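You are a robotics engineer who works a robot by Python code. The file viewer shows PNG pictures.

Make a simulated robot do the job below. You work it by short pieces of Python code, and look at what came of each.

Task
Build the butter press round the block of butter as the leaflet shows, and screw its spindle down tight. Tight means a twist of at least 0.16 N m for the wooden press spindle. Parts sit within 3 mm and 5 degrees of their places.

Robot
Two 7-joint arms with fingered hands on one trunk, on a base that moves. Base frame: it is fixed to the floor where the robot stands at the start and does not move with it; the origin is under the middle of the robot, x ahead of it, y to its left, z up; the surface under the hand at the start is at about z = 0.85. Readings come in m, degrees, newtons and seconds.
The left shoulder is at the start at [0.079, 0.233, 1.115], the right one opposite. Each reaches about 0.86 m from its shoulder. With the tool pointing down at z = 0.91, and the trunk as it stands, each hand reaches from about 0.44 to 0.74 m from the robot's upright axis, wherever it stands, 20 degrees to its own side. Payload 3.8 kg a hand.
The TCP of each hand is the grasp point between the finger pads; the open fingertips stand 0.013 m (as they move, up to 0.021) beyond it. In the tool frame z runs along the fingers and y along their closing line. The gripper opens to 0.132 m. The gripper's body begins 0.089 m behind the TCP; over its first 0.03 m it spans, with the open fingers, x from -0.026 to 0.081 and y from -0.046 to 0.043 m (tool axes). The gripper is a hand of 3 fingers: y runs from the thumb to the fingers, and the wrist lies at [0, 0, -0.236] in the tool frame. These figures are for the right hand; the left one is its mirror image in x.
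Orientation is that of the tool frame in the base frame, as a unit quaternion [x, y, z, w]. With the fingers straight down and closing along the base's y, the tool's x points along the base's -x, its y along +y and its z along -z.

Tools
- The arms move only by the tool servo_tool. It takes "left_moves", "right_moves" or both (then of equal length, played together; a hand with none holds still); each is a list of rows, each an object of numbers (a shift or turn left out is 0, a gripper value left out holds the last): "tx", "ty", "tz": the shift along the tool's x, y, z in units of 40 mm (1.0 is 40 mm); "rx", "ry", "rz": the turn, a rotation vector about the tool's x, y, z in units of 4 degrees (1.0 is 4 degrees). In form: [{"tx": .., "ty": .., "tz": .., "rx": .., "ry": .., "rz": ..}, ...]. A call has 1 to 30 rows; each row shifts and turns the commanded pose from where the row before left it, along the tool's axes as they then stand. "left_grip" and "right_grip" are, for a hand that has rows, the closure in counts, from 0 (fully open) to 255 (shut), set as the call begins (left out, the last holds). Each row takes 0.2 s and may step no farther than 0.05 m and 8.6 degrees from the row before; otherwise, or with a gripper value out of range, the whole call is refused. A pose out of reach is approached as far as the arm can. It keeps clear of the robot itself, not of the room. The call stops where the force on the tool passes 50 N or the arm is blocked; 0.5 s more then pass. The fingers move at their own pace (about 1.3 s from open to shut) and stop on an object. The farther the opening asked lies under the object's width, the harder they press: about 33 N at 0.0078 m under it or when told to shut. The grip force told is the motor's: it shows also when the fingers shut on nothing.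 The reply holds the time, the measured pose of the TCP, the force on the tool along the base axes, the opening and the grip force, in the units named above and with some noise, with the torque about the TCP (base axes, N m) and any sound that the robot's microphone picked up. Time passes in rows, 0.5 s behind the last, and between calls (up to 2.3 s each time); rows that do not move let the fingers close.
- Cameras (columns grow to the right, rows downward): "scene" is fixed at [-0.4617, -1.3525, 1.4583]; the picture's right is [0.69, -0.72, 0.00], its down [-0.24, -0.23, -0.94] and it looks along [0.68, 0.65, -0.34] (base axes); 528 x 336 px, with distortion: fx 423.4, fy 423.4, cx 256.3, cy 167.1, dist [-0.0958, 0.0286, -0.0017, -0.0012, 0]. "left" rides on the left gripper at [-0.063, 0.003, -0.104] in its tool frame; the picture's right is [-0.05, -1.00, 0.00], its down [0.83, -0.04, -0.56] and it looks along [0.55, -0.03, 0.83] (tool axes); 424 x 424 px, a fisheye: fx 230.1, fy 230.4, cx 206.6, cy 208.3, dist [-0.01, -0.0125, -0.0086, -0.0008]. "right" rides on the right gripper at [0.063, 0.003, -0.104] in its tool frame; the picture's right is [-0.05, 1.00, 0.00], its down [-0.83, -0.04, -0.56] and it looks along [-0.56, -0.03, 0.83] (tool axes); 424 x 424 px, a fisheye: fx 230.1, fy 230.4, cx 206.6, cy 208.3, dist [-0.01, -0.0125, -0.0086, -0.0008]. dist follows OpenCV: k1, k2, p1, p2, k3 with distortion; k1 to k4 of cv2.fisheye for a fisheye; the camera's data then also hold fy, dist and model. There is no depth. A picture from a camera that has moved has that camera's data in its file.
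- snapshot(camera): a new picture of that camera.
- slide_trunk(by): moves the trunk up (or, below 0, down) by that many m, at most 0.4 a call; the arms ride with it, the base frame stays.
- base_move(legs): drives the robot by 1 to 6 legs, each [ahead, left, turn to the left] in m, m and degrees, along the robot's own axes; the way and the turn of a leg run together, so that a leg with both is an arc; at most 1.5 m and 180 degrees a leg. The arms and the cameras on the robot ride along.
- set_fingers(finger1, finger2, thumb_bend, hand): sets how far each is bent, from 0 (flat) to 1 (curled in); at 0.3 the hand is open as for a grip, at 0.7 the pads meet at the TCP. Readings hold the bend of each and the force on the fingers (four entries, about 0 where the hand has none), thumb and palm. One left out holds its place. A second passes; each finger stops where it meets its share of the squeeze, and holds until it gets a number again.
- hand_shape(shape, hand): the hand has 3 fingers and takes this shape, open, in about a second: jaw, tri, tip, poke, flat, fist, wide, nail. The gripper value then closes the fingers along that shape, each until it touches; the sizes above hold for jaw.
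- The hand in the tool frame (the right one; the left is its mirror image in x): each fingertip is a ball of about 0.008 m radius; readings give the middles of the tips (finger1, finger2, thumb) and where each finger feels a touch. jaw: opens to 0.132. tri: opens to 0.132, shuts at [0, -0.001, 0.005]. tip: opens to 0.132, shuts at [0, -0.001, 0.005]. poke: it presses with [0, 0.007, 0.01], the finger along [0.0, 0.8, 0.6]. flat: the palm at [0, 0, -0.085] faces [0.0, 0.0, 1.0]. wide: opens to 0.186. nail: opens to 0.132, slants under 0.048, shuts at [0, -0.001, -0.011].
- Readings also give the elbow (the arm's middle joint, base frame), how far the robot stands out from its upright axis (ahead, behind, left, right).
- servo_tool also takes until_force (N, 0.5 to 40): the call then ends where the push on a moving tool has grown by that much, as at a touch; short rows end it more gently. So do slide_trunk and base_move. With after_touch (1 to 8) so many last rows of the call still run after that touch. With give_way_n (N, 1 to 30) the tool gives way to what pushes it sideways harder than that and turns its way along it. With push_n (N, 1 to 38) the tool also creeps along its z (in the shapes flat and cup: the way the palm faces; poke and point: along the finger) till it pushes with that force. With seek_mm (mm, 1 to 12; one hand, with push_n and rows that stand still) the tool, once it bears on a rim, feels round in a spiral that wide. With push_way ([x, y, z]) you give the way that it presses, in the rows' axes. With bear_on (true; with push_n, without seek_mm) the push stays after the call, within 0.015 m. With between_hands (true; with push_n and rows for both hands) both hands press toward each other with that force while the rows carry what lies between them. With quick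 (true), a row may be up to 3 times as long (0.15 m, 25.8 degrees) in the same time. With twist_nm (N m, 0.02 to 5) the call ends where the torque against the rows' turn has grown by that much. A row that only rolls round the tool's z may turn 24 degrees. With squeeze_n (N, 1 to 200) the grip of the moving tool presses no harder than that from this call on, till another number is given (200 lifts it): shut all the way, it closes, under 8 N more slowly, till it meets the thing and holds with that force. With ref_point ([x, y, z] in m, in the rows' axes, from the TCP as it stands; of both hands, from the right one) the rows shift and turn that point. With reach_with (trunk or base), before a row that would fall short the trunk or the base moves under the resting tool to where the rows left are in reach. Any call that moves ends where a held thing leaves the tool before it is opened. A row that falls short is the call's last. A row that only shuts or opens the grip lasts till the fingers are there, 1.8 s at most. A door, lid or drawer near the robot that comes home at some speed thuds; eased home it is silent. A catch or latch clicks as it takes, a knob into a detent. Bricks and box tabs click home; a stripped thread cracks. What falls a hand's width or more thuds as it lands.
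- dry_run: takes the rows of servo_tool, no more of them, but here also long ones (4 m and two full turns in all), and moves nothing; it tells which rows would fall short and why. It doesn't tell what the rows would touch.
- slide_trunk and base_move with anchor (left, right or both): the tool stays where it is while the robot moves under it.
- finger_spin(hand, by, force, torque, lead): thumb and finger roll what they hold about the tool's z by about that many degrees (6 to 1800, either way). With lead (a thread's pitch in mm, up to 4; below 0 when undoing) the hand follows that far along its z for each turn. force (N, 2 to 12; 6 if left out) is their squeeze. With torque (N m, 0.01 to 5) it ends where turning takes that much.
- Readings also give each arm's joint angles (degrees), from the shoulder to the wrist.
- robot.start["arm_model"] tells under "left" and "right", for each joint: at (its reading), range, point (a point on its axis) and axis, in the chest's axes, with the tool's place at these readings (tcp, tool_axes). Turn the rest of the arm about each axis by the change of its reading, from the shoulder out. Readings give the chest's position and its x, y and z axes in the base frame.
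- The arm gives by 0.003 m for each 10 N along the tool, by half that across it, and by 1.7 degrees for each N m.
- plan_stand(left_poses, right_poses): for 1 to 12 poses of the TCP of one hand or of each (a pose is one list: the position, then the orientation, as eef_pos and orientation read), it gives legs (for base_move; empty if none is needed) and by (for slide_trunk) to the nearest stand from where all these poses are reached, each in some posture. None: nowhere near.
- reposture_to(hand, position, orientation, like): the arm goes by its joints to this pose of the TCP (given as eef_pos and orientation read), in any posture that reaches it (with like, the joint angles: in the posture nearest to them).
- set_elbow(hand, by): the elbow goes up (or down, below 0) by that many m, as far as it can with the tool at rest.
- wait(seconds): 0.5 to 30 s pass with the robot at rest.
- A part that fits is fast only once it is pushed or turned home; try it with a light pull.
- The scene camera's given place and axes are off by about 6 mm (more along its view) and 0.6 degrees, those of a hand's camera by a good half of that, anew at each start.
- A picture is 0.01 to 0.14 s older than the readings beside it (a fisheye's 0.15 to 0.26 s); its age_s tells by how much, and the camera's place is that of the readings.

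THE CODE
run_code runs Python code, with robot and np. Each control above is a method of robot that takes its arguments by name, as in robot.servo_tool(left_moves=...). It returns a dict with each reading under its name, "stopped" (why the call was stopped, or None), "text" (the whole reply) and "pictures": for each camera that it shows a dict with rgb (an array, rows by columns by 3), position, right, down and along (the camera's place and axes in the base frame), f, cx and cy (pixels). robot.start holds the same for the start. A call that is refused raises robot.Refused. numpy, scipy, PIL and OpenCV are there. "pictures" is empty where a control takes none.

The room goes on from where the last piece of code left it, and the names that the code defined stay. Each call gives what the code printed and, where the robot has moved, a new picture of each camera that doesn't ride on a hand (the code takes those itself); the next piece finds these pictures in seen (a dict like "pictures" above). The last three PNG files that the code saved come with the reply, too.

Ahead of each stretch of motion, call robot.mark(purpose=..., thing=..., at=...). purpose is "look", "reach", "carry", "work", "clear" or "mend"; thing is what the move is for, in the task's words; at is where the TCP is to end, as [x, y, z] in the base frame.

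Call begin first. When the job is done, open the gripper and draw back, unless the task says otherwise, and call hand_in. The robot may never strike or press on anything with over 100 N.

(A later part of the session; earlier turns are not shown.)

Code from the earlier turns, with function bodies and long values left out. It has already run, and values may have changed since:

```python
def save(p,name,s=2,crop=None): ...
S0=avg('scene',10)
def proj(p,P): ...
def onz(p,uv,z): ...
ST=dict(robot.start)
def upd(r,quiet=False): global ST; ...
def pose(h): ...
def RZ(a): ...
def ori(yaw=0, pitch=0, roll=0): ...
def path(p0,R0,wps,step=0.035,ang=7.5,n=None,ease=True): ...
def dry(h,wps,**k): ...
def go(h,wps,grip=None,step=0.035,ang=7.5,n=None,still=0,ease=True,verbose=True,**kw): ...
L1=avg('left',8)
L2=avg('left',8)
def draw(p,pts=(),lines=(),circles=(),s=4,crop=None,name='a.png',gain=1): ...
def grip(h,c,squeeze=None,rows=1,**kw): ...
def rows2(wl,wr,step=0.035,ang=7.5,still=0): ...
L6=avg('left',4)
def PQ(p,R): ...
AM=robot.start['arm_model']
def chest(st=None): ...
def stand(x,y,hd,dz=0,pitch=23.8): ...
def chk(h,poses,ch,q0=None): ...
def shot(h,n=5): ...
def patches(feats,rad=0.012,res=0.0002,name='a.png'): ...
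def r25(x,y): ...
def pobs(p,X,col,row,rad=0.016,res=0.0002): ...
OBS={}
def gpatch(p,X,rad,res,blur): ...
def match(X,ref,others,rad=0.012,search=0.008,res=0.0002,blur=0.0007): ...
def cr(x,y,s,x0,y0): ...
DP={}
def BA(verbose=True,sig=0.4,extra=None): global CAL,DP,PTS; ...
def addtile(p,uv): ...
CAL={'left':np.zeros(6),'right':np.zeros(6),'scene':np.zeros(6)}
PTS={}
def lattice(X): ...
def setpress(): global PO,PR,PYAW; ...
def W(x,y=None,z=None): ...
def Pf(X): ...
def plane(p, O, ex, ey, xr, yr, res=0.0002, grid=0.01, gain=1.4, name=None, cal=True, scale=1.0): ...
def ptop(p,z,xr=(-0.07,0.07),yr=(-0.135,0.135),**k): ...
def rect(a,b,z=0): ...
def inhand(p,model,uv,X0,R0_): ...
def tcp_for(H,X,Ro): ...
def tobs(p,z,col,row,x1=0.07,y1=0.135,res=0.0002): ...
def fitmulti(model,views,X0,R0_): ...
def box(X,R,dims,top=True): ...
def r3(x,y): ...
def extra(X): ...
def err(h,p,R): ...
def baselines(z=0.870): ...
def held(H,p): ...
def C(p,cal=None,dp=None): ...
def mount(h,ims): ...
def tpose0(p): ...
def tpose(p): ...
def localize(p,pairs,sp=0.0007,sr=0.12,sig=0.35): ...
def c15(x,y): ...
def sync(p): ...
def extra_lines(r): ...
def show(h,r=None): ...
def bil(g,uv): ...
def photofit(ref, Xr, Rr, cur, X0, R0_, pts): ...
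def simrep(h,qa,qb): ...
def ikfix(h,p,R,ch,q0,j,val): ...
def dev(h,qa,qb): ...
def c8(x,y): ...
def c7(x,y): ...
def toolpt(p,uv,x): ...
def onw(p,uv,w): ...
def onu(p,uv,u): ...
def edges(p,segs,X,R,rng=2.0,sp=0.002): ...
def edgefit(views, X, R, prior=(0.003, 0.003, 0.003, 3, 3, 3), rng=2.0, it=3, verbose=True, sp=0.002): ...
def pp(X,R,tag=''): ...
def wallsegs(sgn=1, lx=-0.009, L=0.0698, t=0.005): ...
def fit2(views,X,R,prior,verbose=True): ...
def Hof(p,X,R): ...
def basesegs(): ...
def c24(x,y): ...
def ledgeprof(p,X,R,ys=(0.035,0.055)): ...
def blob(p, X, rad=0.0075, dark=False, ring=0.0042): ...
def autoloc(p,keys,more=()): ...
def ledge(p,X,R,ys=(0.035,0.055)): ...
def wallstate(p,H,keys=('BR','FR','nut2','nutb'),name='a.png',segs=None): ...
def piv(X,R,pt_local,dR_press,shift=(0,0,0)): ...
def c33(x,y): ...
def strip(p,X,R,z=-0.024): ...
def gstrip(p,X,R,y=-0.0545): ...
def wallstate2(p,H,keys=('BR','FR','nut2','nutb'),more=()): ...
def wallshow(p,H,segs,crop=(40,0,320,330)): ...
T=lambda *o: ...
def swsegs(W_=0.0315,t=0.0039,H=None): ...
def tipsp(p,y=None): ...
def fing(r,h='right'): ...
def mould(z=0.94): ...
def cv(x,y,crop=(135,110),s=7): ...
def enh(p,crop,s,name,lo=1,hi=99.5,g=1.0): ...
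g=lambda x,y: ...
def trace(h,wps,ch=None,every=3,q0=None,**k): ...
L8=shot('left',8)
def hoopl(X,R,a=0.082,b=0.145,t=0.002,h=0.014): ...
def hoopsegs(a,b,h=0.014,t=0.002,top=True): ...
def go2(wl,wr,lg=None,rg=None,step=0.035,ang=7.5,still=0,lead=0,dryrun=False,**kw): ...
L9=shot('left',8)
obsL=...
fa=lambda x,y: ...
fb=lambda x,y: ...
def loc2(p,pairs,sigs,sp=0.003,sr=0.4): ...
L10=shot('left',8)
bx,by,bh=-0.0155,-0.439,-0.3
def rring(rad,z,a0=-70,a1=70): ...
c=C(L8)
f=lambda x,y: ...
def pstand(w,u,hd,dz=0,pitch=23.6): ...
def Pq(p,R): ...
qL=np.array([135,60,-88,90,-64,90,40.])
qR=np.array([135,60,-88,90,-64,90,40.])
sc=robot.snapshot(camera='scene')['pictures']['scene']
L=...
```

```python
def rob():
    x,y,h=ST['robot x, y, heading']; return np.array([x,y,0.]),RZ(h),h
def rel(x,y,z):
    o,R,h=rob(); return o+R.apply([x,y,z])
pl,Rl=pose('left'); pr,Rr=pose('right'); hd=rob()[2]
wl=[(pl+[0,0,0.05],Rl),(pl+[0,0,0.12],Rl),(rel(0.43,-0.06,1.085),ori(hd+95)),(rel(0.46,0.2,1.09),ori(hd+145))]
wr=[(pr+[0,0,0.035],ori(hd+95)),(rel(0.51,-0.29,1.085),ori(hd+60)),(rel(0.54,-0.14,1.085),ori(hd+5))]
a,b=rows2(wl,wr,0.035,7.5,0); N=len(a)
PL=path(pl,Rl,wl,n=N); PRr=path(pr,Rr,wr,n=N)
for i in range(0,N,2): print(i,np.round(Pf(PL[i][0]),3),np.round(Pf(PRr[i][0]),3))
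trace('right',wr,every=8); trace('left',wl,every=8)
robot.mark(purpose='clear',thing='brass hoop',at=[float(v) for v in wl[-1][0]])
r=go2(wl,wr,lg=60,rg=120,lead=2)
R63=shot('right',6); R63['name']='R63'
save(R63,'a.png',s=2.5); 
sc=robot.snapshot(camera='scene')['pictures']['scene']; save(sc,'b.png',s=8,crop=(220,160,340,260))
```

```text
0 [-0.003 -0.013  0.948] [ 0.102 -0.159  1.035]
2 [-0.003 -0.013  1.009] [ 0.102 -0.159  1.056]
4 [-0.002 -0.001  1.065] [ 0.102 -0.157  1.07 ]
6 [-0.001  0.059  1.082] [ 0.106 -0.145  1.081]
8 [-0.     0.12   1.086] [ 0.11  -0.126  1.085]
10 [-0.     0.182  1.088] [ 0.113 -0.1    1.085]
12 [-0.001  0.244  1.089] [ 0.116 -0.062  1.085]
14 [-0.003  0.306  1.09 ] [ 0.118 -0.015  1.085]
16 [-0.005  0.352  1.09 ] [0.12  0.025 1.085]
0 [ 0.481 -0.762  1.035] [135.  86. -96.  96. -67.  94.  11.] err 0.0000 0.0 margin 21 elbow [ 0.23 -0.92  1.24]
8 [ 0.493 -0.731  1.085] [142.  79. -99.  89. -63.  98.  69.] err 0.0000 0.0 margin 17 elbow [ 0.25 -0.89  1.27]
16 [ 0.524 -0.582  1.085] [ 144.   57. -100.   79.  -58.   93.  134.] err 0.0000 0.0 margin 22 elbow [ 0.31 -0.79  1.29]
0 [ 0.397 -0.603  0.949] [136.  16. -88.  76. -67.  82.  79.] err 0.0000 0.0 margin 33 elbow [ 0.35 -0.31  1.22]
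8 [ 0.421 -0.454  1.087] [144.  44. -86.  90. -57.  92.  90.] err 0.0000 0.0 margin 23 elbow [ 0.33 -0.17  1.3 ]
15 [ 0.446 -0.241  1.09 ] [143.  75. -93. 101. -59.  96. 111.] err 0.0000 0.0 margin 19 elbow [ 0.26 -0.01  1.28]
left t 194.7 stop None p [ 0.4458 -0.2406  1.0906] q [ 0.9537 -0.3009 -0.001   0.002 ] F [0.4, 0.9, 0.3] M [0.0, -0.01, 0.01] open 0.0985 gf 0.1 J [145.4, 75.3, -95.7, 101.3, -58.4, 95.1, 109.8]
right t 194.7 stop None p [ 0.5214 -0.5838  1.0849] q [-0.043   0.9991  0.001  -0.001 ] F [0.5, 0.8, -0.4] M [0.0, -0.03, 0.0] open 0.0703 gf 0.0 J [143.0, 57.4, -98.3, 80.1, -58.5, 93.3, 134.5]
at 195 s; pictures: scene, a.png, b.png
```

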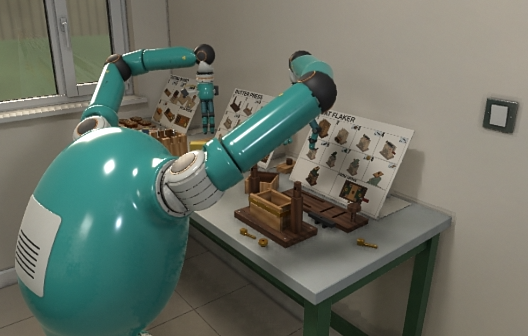

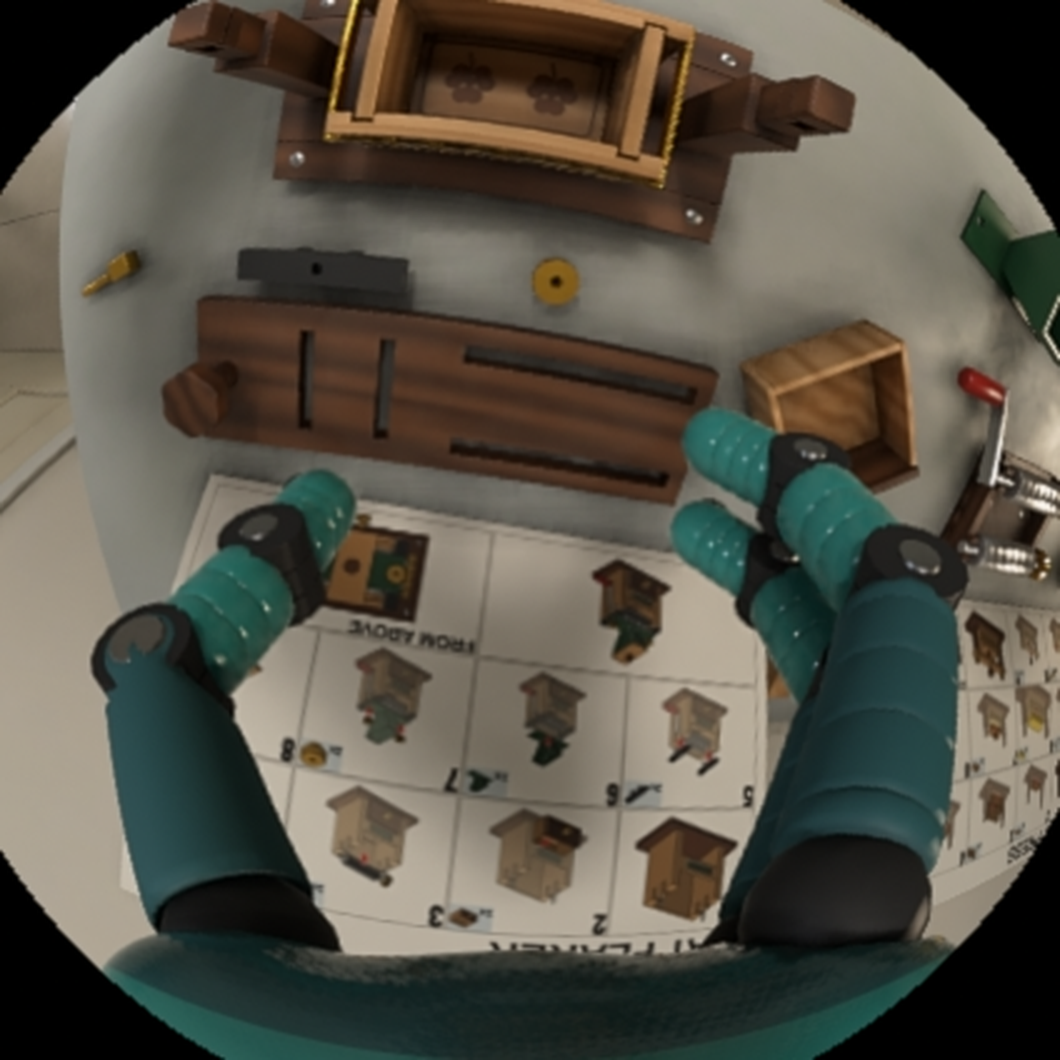

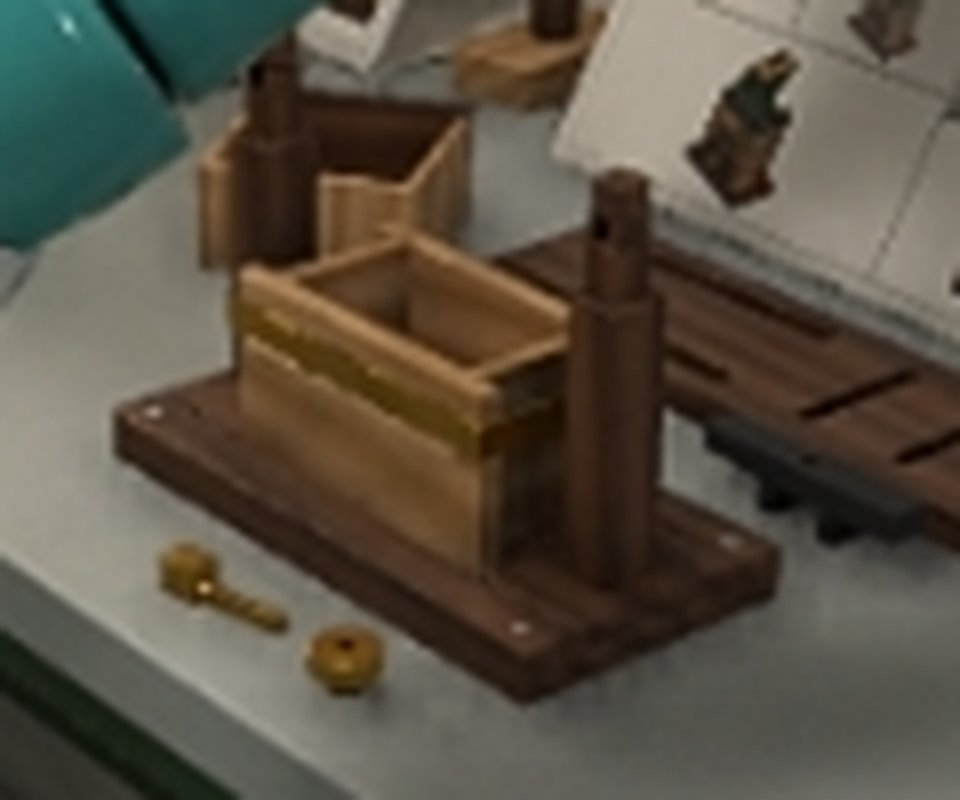

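```python
L11=shot('left',6); L11['name']='L11'
def leg(w,u,hdp,start=None):
    x,y,h=start or ST['robot x, y, heading']; P=W(w,u,0); th=np.radians(hdp+PYAW-h)
    d=RZ(-h).apply([P[0]-x,P[1]-y,0])[:2]
    A=np.eye(2) if abs(th)<1e-4 else np.array([[np.sin(th),-(1-np.cos(th))],[1-np.cos(th),np.sin(th)]])/th
    v=np.linalg.solve(A,d); return [float(v[0]),float(v[1]),float(np.degrees(th))]
ch=pstand(-0.385,0.85,0)
chk('right',[Pq(W(0.27,0.863,0.868),PR*ori(0))],ch,qR); chk('left',[Pq(W(0.189,0.734,0.895),ori(137)),Pq(W(0.189,0.734,0.97),ori(137))],ch,qL)
lg=leg(-0.385,0.845,0); print(lg)
robot.mark(purpose='reach',thing='yoke',at=[float(v) for v in W(0.27,0.863,0.868)])
r=upd(robot.base_move(legs=[lg])); print(r['stopped'],ST['robot x, y, heading'],Pf(rob()[0]),extra_lines(r)); show('right',r); show('left',r)
R64=shot('right',6); R64['name']='R64'; L12=shot('left',6); L12['name']='L12'
save(R64,'a.png',s=2.5); save(L11,'b.png',s=2.5); save(L12,'c.png',s=2)
```

```text
right [0.788 0.227 0.868] [ 119.    7. -100.   11.  -64.   86.  118.] err 0.0012 0.4 margin 9 elbow [0.5  0.15 1.11]
left [0.69  0.11  0.895] [127.   9. -97.  38. -65.  83. 108.] err 0.0000 0.0 margin 32 elbow [0.52 0.36 1.16]
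left [0.69 0.11 0.97] [134.   8. -98.  32. -58.  90. 105.] err 0.0000 0.0 margin 25 elbow [0.51 0.35 1.19]
[0.09928770635422805, 0.7480527962393205, -7.626506094038318]
None [0.1324, 0.2901, -8.4] [-0.3884  0.8351  0.    ] []
right t 201.7 stop None p [0.6489 0.0713 1.0844] q [ 0.028   0.9996  0.     -0.001 ] F [-0.2, -0.5, -1.1] M [0.02, -0.02, -0.02] open 0.0703 gf 0.2 J [143.0, 57.4, -98.2, 80.1, -58.5, 93.3, 134.4]
left t 201.7 stop None p [0.6222 0.4218 1.0908] q [ 0.9295 -0.3688  0.      0.001 ] F [-0.7, 0.4, -0.9] M [0.02, 0.0, 0.01] open 0.0985 gf 0.0 J [145.4, 75.2, -95.7, 101.3, -58.4, 95.1, 109.7]
at 202 s; pictures: scene, a.png, b.png, c.png
```

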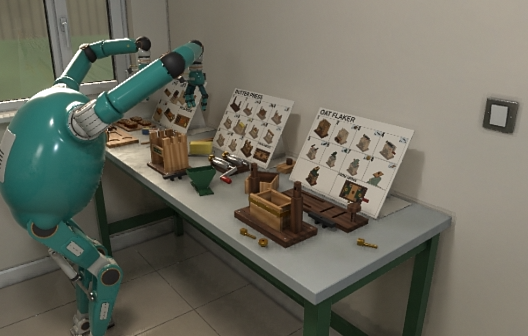

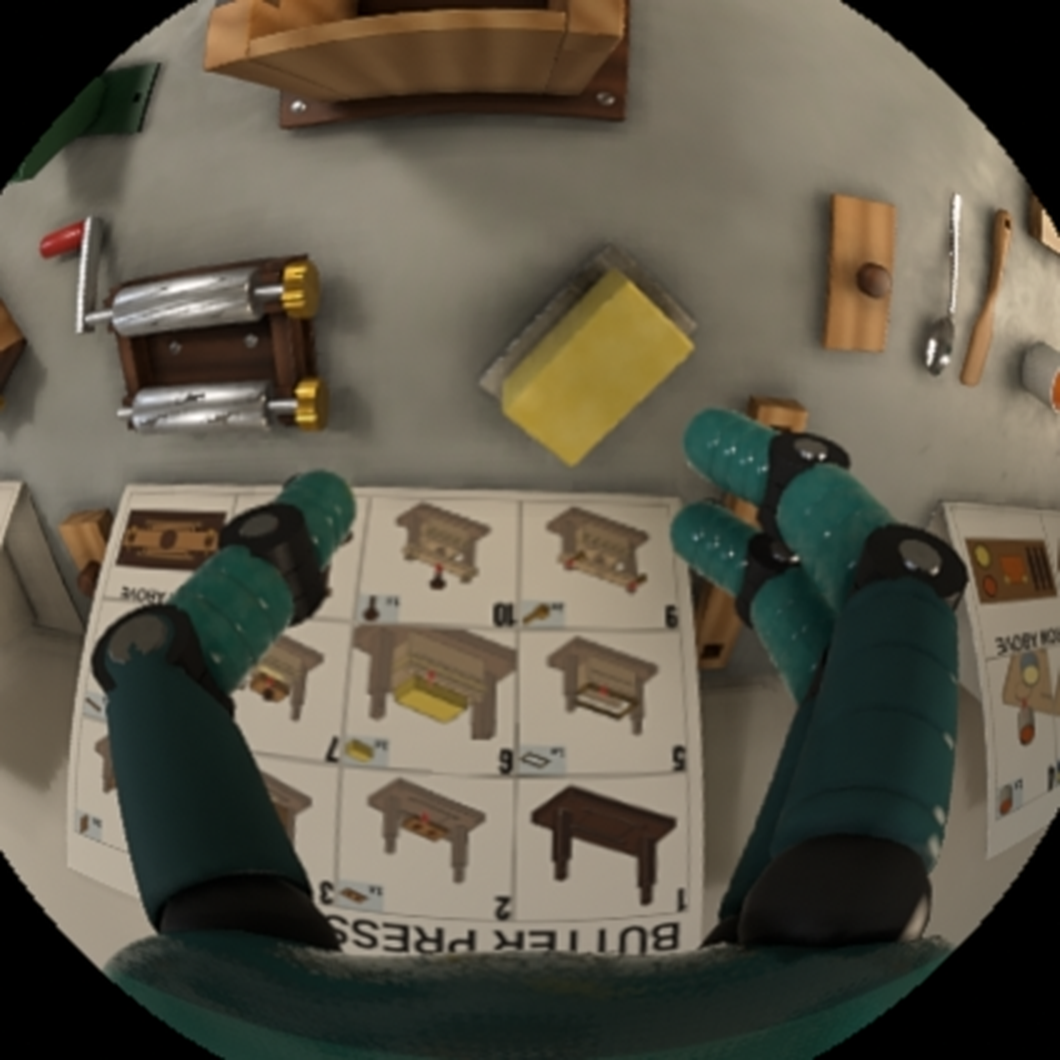

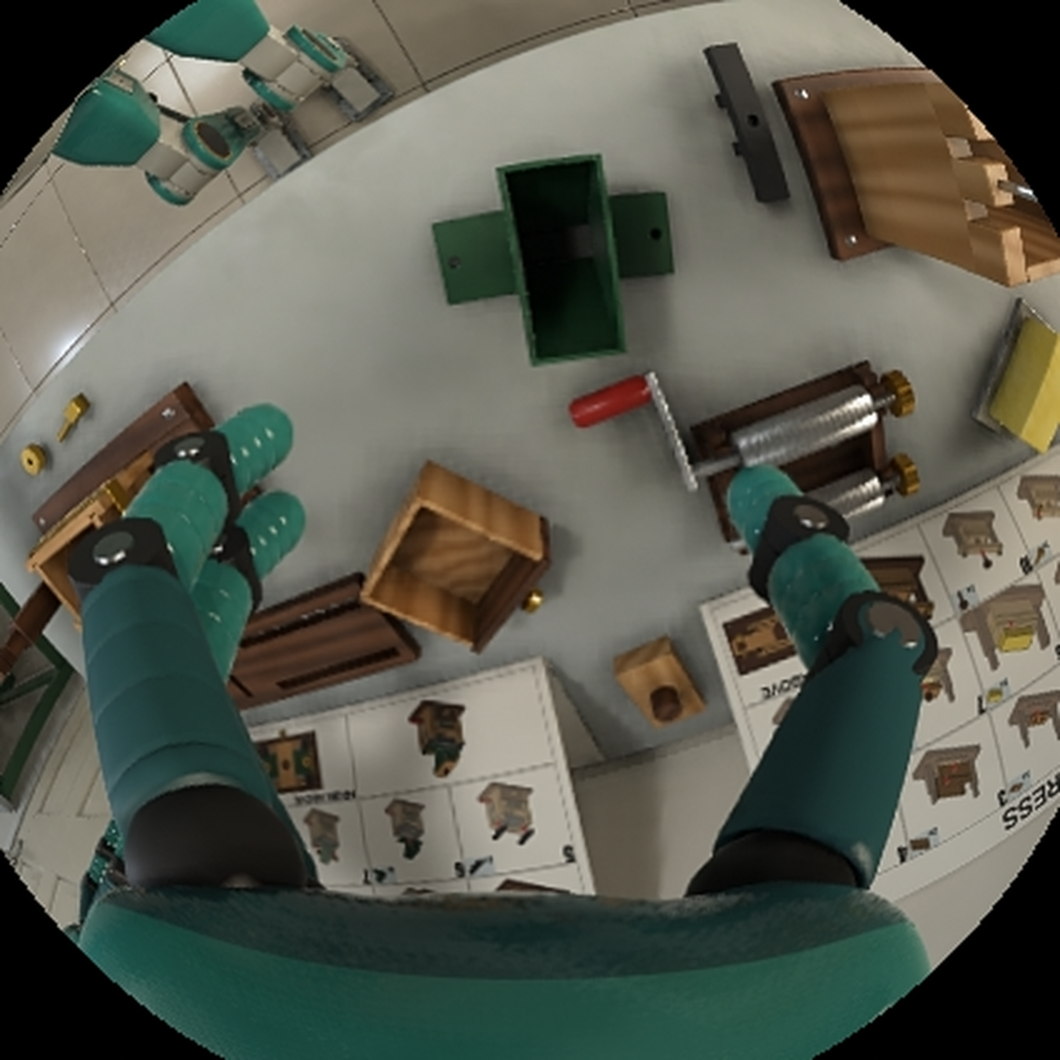

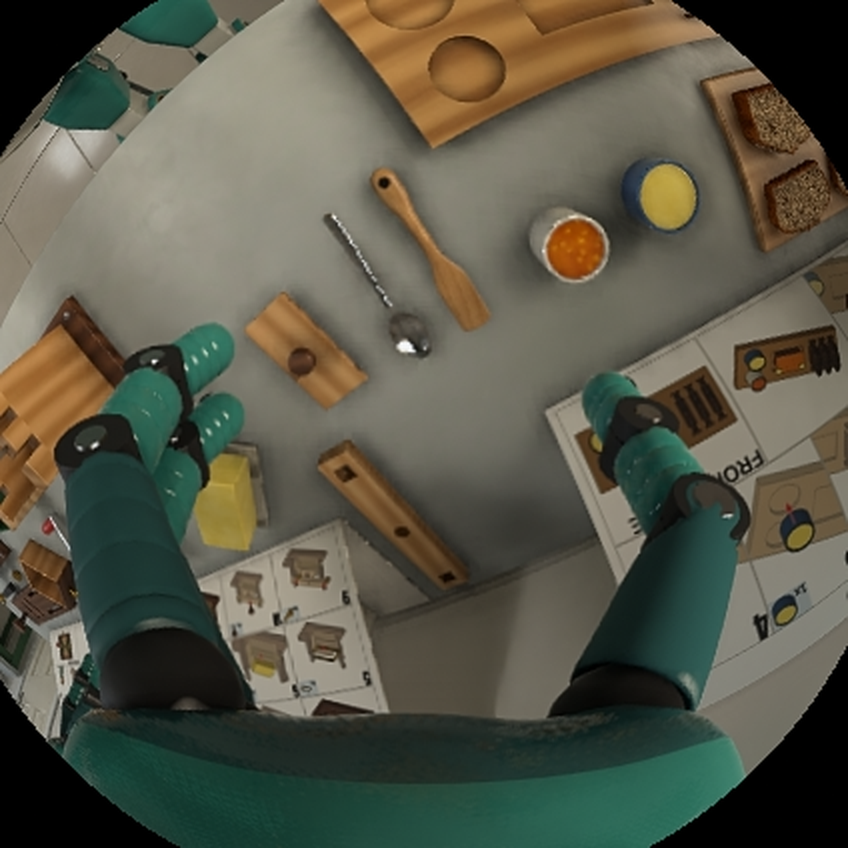

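```python
print({k:[p['name'] for p,uv in v] for k,v in OBS.items() if any(p['name'].startswith('L') for p,uv in v)})
for k in ['fs1','fs2','ym','yh','lBL','FL','hop','lidc']:
    print(k,np.round(Pf(PTS[k]),4),[(p['name'],np.round(proj(C(p,dp=np.zeros(6)),PTS[k])*2.5).tolist()) for p in (R64,L11,L12)])
save(L12,'a.png',s=10,crop=(150,210,245,305)); save(R64,'b.png',s=9,crop=(180,85,290,195)); save(L12,'c.png',s=12,crop=(85,210,145,285))
```

```text
{'cl1': ['R1', 'R0', 'R2', 'R3', 'L0', 'S4'], 'cl2': ['R1', 'R0', 'R2', 'R3', 'L0', 'S4'], 'pc1': ['R1', 'R2', 'R3', 'L0'], 'pc3': ['R1', 'R0', 'R2', 'R3', 'L0'], 'pc4': ['R1', 'R0', 'R2', 'R3', 'L0'], 'hoop0': ['L3', 'L4'], 'hoop1': ['L3', 'L4'], 'hoop2': ['L3', 'L4'], 'hoop3': ['L3', 'L4'], 'fs1': ['L3', 'L4', 'L5', 'L6'], 'fs2': ['L3', 'L4', 'L5', 'L6'], 'ym': ['L2', 'L3', 'L6'], 'yh': ['L2', 'L1', 'L6'], 'lBL': ['L2', 'L3', 'L6'], 'lidc': ['L3', 'L4', 'L5'], 'lidd': ['L3', 'L4', 'L5'], 'T-1_0': ['R7', 'L0', 'R10'], 'T-1_2': ['L3'], 'T-1_3': ['L3']}
fs1 [-0.0661  0.7294  0.8638] [('R64', [607.0, -49.0]), ('L11', [971.0, 88.0]), ('L12', [83.0, 385.0])]
fs2 [0.0342 0.7319 0.8652] [('R64', [608.0, 96.0]), ('L11', [1011.0, 209.0]), ('L12', [160.0, 477.0])]
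ym [0.2269 0.862  0.871 ] [('R64', [782.0, 439.0]), ('L11', [1099.0, 393.0]), ('L12', [433.0, 584.0])]
yh [0.3213 0.8633 0.872 ] [('R64', [750.0, 557.0]), ('L11', [1092.0, 471.0]), ('L12', [504.0, 657.0])]
lBL [0.2811 0.8085 0.8607] [('R64', [687.0, 499.0]), ('L11', [1065.0, 449.0]), ('L12', [425.0, 642.0])]
FL [-0.0501  0.1076  0.8706] [('R64', [-80.0, 203.0]), ('L11', [173.0, 403.0]), ('L12', [-39.0, 643.0])]
hop [-0.0379  0.3295  0.8536] [('R64', [35.0, 113.0]), ('L11', [463.0, 254.0]), ('L12', [-7.0, 591.0])]
lidc [0.0588 0.9226 0.86  ] [('R64', [897.0, 204.0]), ('L11', [1100.0, 225.0]), ('L12', [354.0, 355.0])]
at 202 s; pictures: a.png, b.png, c.png
```

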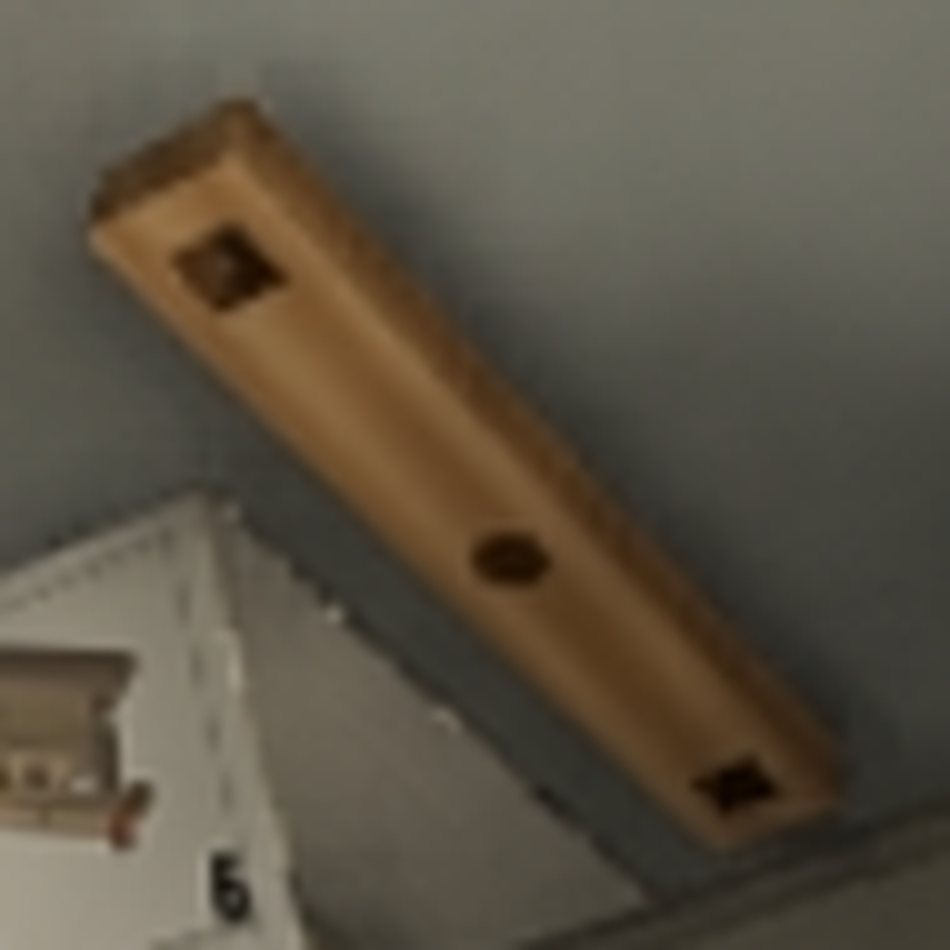

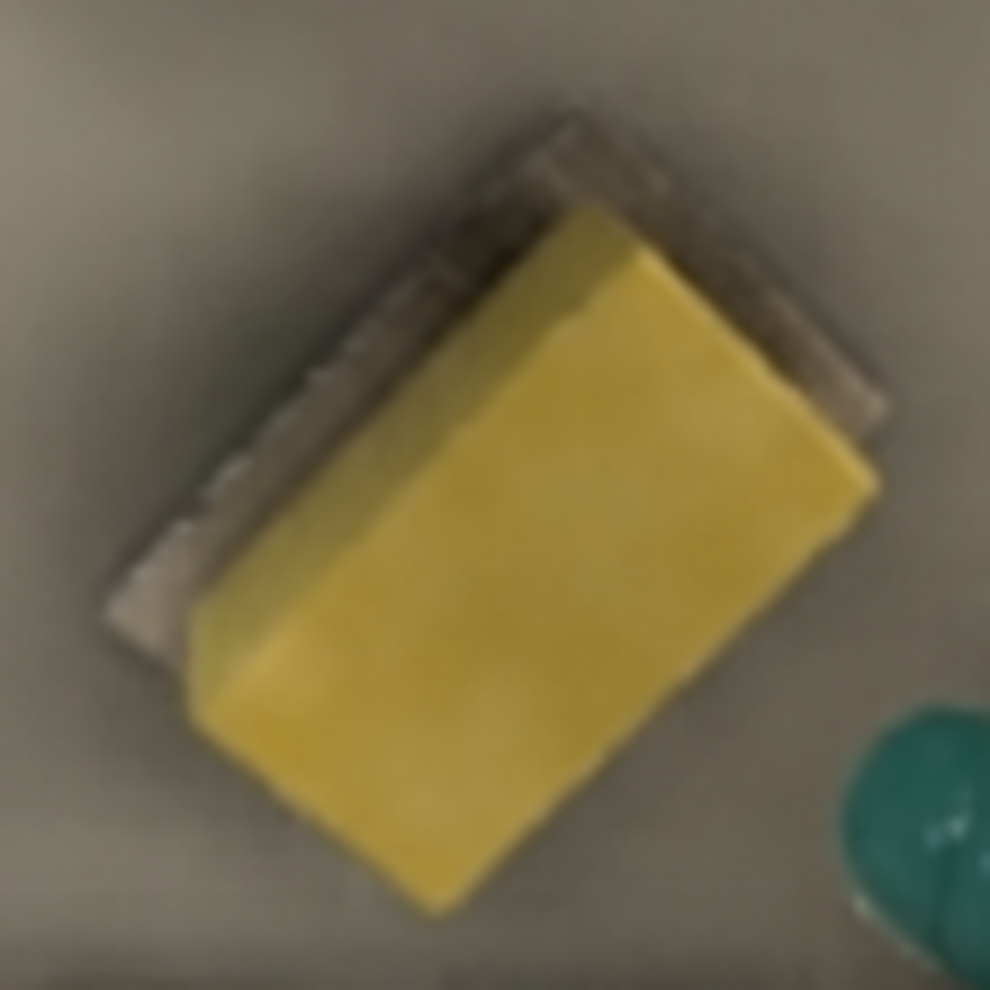

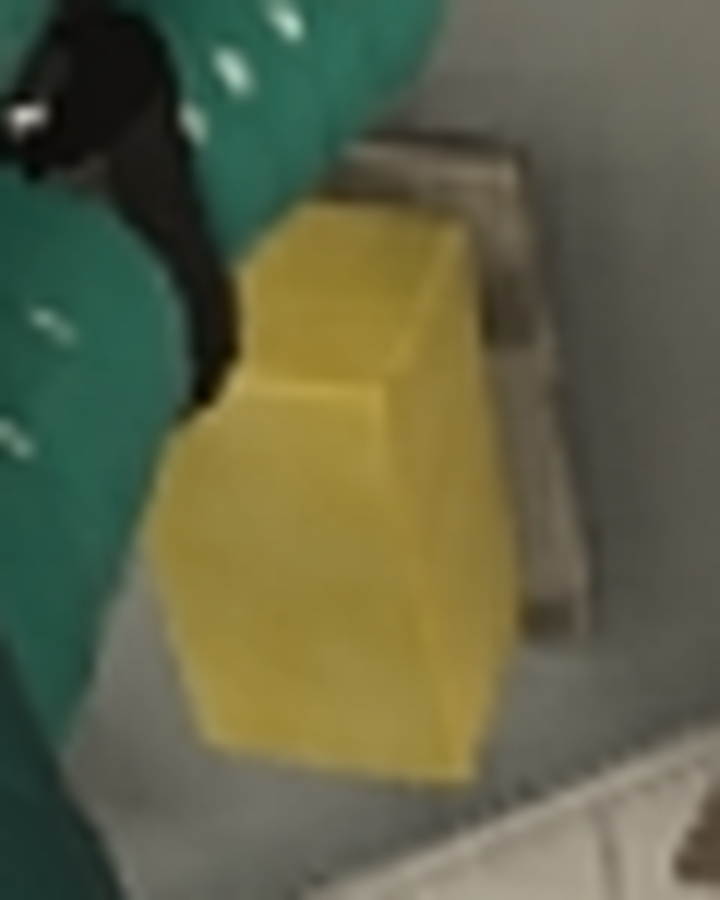

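```python
fR=lambda x,y: cr(x,y,9,180,85); fL=lambda x,y: cr(x,y,12,85,210); f2=lambda x,y: cr(x,y,2.5,0,0); fy=lambda x,y: cr(x,y,10,150,210)
OBS['bA']=[(R64,fR(638,243)),(L2,f2(497,831))]
OBS['bB']=[(R64,fR(882,485)),(L12,fL(385,385)),(L2,f2(407,738))]
OBS['bC']=[(R64,fR(437,920)),(L12,fL(475,783)),(L2,f2(574,577))]
OBS['bD']=[(R64,fR(190,712)),(L12,fL(207,745)),(L2,f2(666,663))]
OBS['ym'].append((L12,fy(228,268))); OBS['yh'].append((L12,fy(510,560)))
OBS['yf']=[(L12,fy(735,787)),(L2,f2(362,266)),(R64,f2(711,651))]
L10.pop('dp',None); L9dp=L9.pop('dp'); L8.pop('dp',None)
for k,uv in obsL: OBS[k].append((L9,uv))
for k in ['FL','BL','nut2']:
    L10['dp']=L9dp; OBS[k].append((L10,blob(L10,PTS[k],dark=k.startswith('nut'),ring=0.0026 if k.startswith('nut') else 0.0042)))
L10.pop('dp')
L11['dp']=L9dp; OBS['FL'].append((L11,blob(L11,PTS['FL']))); L11.pop('dp')
OBS['fs2'].append((R64,blob(R64,PTS['fs2'])))
for p in (L9,L10,L11,L12,R64): p['loose']=2
CAL0=dict(CAL); PTS0=dict(PTS)
import time; t0=time.time(); BA(extra=extra); print(time.time()-t0)
for k in ['FL','BL','FR','BR','nut2','nutb','bar','bA','bB','bC','bD','ym','yh','yf','lBL']: print(k,np.round(Pf(PTS[k])*1e3,1),np.round((PTS[k]-PTS0[k])*1e3,1) if k in PTS0 else '')
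print({n:np.round(DP[n][:3]*1e3,1).tolist() for n in ['L9','L10','L11','L12','R64','L2']})
```

```text
left [ 0.59 -0.68 -1.34] [ 0.07 -0.09  0.43] sd [0.85 0.69 0.69] [0.13 0.14 0.13]
right [-0.26 -3.45  4.08] [ 0.    0.23 -0.08] sd [0.41 0.51 0.58] [0.1 0.1 0.1]
scene [-1.06 -2.68  2.53] [-0.64  0.03 -0.12] sd [4.44 4.9  4.72] [0.22 0.2  0.31]
{'L3': {'T-1_3': [-0.9, 0.2]}, 'L6': {'lBL': [-0.7, 0.0]}}
cost 63.55594544440953
35.77744722366333
FL [-50.  107.6 870.7] [ 0.1 -0.1  0.1]
BL [ 50.  107.5 870.7] [-0.1 -0.1  0.1]
FR [ -50.2 -107.8  870.8] [-0.2 -0.1  0.1]
BR [  49.7 -107.8  870.8] [-0.4 -0.2  0.1]
nut2 [103.5  42.9 866.7] [-0.6 -0.8  0.7]
nutb [-100.7  -72.8  865.6] [-0.   0.   0.1]
bar [112.2 -87.9 874.6] [-0.5 -0.3  0.4]
bA [133.6 743.1 898. ] 
bB [166.3 782.3 898.5] 
bC [239.8 723.1 899.5] 
bD [207.1 683.  900.6] 
ym [229.7 860.4 867. ] [ 2.6 -1.9 -4. ]
yh [326.  860.6 867.6] [ 4.3 -3.3 -4.4]
yf [421.8 860.  868.5] 
lBL [285.  805.6 855.4] [ 3.4 -3.5 -5.3]
{'L9': [0.4, -0.0, 0.2], 'L10': [-0.5, -0.3, -0.6], 'L11': [0.2, -0.2, 0.1], 'L12': [0.2, -0.2, 0.1], 'R64': [0.3, 0.2, -0.0], 'L2': [0.6, -0.4, -0.4]}
at 202 s; pictures: none, as the robot has not moved
```

```python
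XY=(PTS['ym']+PTS['yf']+PTS['yh'])/3; XY[2]=0.868
RY0=PR*RZ(-0.1)
for wg,pitch in ((0.275,0),(0.268,0),(0.275,8),(0.275,-8)):
    Rg=PR*ori(0,pitch); tg=W(wg,0.8604,0.866)
    print(wg,pitch,'tool z',np.round(PR.inv().apply(Rg.apply([0,0,1])),2))
    dry('right',[(W(0.22,0.83,1.03),Rg),(tg+[0,0,0.06],Rg),(tg,Rg)])
    chk('right',[Pq(tg,Rg)],chest())
```

```text
0.275 0 tool z [ 0.  0. -1.]
12 right hand would fall short: row 8, 9 (row 8: the arm is stretched; short by 0.012 m and 0.0 degrees; the last pose is in reach with the trunk moved by -0.1 m; with reach_with the robot looks for a place from which the rows are in reach)
right fingertips at the last pose, as now bent (base frame): [[0.787, 0.268, 0.861], [0.811, 0.263, 0.861], [0.787, 0.179, 0.862]]
right [0.793 0.224 0.866] [119.   5. -98.  11. -67.  84. 120.] err 0.0069 2.3 margin 9 elbow [0.49 0.13 1.11]
0.268 0 tool z [ 0.  0. -1.]
12 right hand would fall short: row 8, 9 (row 8: the arm is stretched; short by 0.006 m and 0.0 degrees; the last pose is in reach with the trunk moved by -0.05 m; with reach_with the robot looks for a place from which the rows are in reach)
right fingertips at the last pose, as now bent (base frame): [[0.78, 0.269, 0.861], [0.804, 0.265, 0.861], [0.78, 0.18, 0.862]]
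right [0.786 0.225 0.866] [119.   5. -98.  11. -66.  85. 120.] err 0.0043 1.4 margin 9 elbow [0.49 0.14 1.11]
0.275 8 tool z [ 0.14  0.   -0.99]
12 every row is in reach
right fingertips at the last pose, as now bent (base frame): [[0.788, 0.268, 0.86], [0.811, 0.263, 0.863], [0.787, 0.179, 0.862]]
right [0.793 0.224 0.866] [121.  15. -97.  35. -74.  76. 133.] err 0.0000 0.0 margin 33 elbow [0.5  0.08 1.13]
0.275 -8 tool z [-0.14 -0.   -0.99]
12 right hand would fall short: row 6, 7, 8, 9 (row 6: the arm is stretched; short by 0.006 m and 0.0 degrees; no clear posture reaches the last pose from here; it does with the base 0.1 m ahead and 0.0 to the left; it does with the tool turned by [18.0, -24.0, -3.0] degrees about the base axes; with reach_with the robot looks for a place from which the rows are in reach)
right fingertips at the last pose, as now bent (base frame): [[0.786, 0.268, 0.863], [0.81, 0.264, 0.86], [0.786, 0.179, 0.862]]
right [0.793 0.224 0.866] [119.   6. -96.  11. -65.  87. 118.] err 0.0195 6.6 margin 9 elbow [0.49 0.13 1.11]
at 202 s; pictures: scene
```

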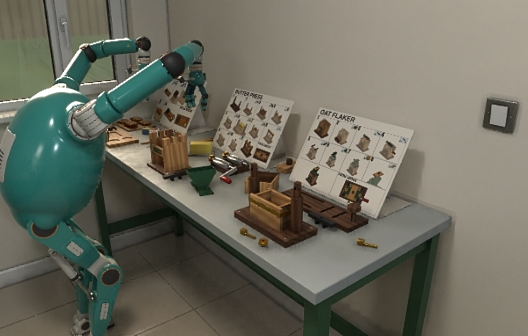

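```python
Rg=PR*ori(-0.1,8); tg=W(0.271,0.8605,0.8662)
robot.mark(purpose='reach',thing='yoke',at=[float(v) for v in tg])
r=go('right',[(W(0.215,0.82,1.03),Rg),(tg+PR.apply([-0.008,0,0.055]),Rg)],grip=140,still=3)
R65=shot('right',6); R65['name']='R65'
def yokel(X,R,a=0.037,b=0.235,h=0.018,m=0.017,s=0.096):
    # yoke frame: x along its length
    L=[(l,(0,255,255)) for l in box(X,R,(b,a,h))]
    for k in(-1,1): P=rect(m,m)+[k*s,0,0]; L.append((R.apply(np.vstack([P,P[:1]]))+X,(255,255,0)))
    t=np.linspace(0,2*np.pi,20); L.append((R.apply(np.stack([0.0075*np.cos(t),0.0075*np.sin(t),0*t],1))+X,(255,255,0)))
    return L
draw(C(R65),lines=yokel(XY,RY0),s=2.5,name='a.png',gain=1.2)
draw(C(R65),lines=yokel(XY,RY0),s=5,crop=(150,60,270,320),name='b.png',gain=1.2)
```

```text
right t 204.3 stop None p [0.7804 0.2257 0.922 ] q [ 0.071   0.9951 -0.007   0.069 ] F [0.1, -0.3, -0.2] M [-0.02, 0.04, -0.01] open 0.0589 gf 0.0 J [127.6, 19.5, -100.4, 41.8, -67.7, 78.0, 136.2]
at 204 s; pictures: scene, a.png, b.png
```

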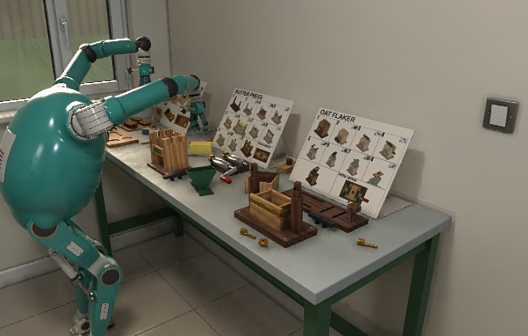

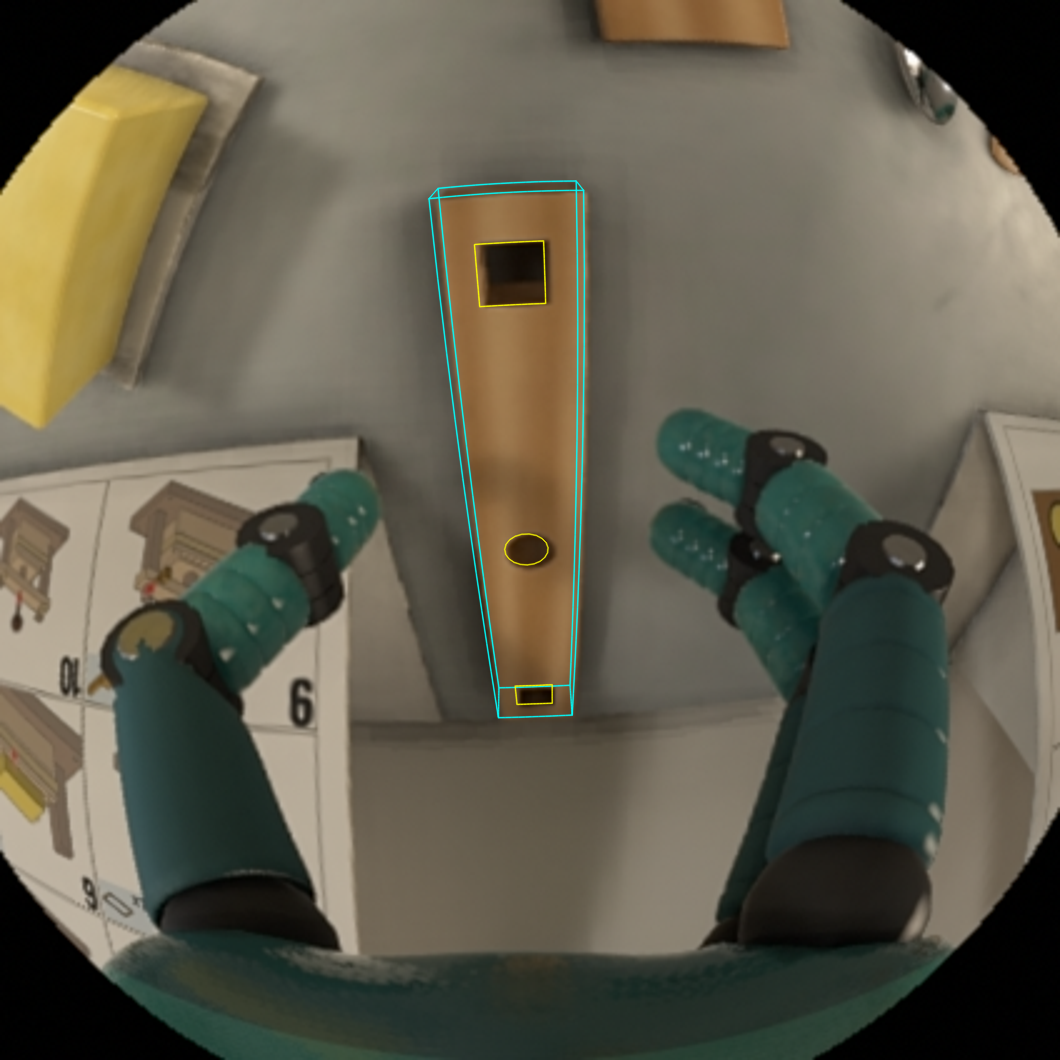

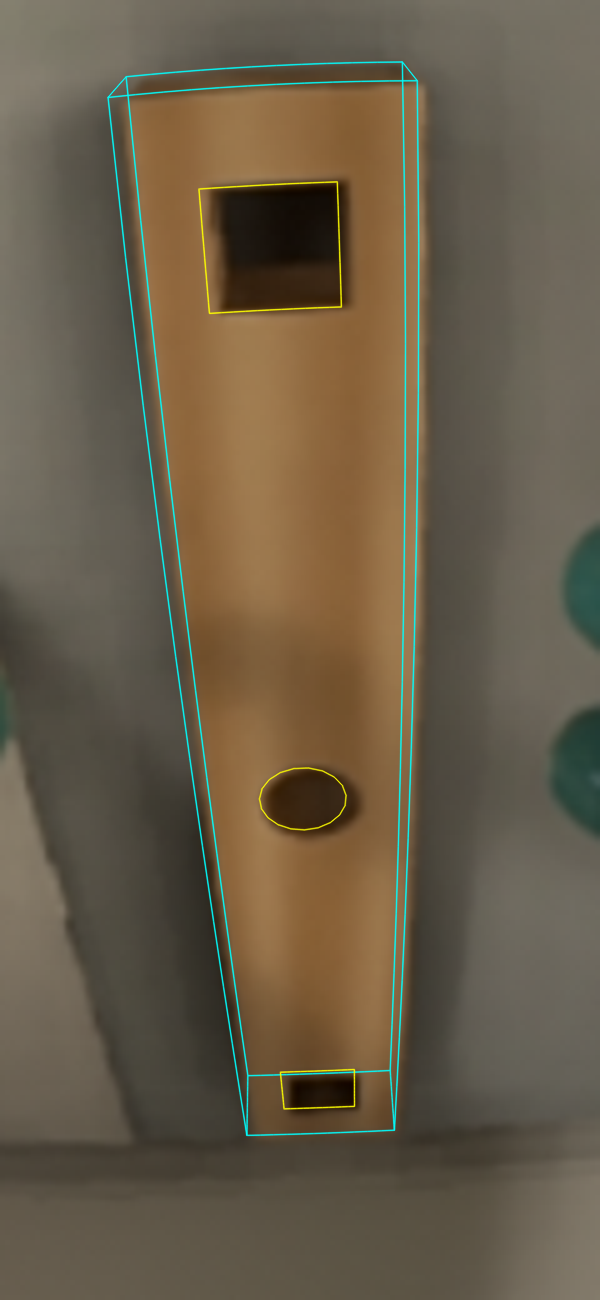

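```python
YS=[((-0.11,s*0.018,0),(0.11,s*0.018,0)) for s in(1,-1)]+[((-0.1175,-0.014,0),(-0.1175,0.014,0))]
for k in(-1,1):
    YS+=[((k*0.096+s*0.0085,-0.006,0),(k*0.096+s*0.0085,0.006,0)) for s in(1,-1)]+[((k*0.096-0.006,s*0.0085,0),(k*0.096+0.006,s*0.0085,0)) for s in(1,-1)]
XY2,RY2=edgefit([(R65,YS)],XY+PR.apply([0,0.0013,0]),RY0,prior=(0.002,0.002,0.001,0.1,0.1,1),rng=1.5,sp=0.003); pp(XY2,RY2,'yoke')
sync(R65)
yw=(PR.inv()*RY2).as_euler('xyz',degrees=True)[2]
Rg=PR*ori(yw,8); tg=XY2+RY2.apply([-0.055,0,0]); tg[2]=0.8665; tg=tg+Rg.apply([0,0.0005,0])
robot.mark(purpose='reach',thing='yoke',at=[float(v) for v in tg])
r=go('right',[(tg+[0,0,0.02],Rg),(tg,Rg)],step=0.018,still=1); err('right',tg,Rg)
r=grip('right',255,squeeze=28); fing(r)
R66=shot('right',6); R66['name']='R66'
XY3,RY3=edgefit([(R66,YS)],XY2,RY2,prior=(0.002,0.002,0.001,0.3,0.1,1),rng=2.5,sp=0.003); pp(XY3,RY3,'yoke')
draw(C(R66),lines=yokel(XY3,RY3,a=0.036),s=2.5,name='a.png',gain=1.2)
```

```text
edge res {0: (74, -0.06), 1: (74, 0.02), 2: (10, -0.34), 3: (5, 0.18), 4: (5, 0.67), 5: (5, -0.13), 6: (4, 0.64), 7: (5, -0.0), 8: (5, -0.45), 9: (5, -0.25), 10: (5, 0.24)}
yoke press mm [326.24 861.63 868.29] deg [-0.   -0.24 -0.09]
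right t 205.7 stop None p [0.79   0.2273 0.869 ] q [ 0.071   0.9949 -0.003   0.072 ] F [-0.8, -1.0, 0.1] M [0.01, 0.03, -0.02] open 0.0589 gf 0.1 J [122.6, 16.0, -101.3, 37.6, -69.2, 73.7, 134.9]
  err mm (press axes) [0.3 1.3 2.5] deg [ 0.24 -0.26 -0.13]
right t 207.6 stop None p [0.79   0.2272 0.8688] q [ 0.071   0.9949 -0.003   0.072 ] F [0.0, 0.4, 0.6] M [-0.03, 0.0, -0.02] open 0.0309 gf 27.8 J [122.6, 16.1, -101.3, 37.6, -69.3, 73.7, 134.9]
  tips [[0.0122, 0.0231, 0.0046], [-0.0123, 0.023, 0.0048], [0.0001, -0.0229, 0.0028]] ff [13.7, 13.6, 0.0, 0.1, 27.3, 0.0]
  tips [[0.0122, 0.0231, 0.0046], [-0.0123, 0.023, 0.0048], [0.0001, -0.0229, 0.0028]] bend [0.61, 0.61, 0.6] ff [13.7, 13.6, 0.0, 0.1, 27.3, 0.0] touch [[0.012, 0.0179, 0.0052], [-0.0112, 0.018, 0.0046], [-0.0001, -0.0178, 0.0045]] meanF [0.08, 0.03, 0.08]
  edge res {0: (70, -0.01), 1: (73, 0.01), 2: (10, -0.25), 3: (5, 0.23), 4: (4, 1.1), 6: (5, -0.34), 7: (5, 0.1), 8: (5, -0.53), 9: (5, -0.01), 10: (5, 0.11)}
yoke press mm [325.03 864.44 868.07] deg [ 0.02 -0.26 -0.88]
at 208 s; pictures: scene, a.png
```

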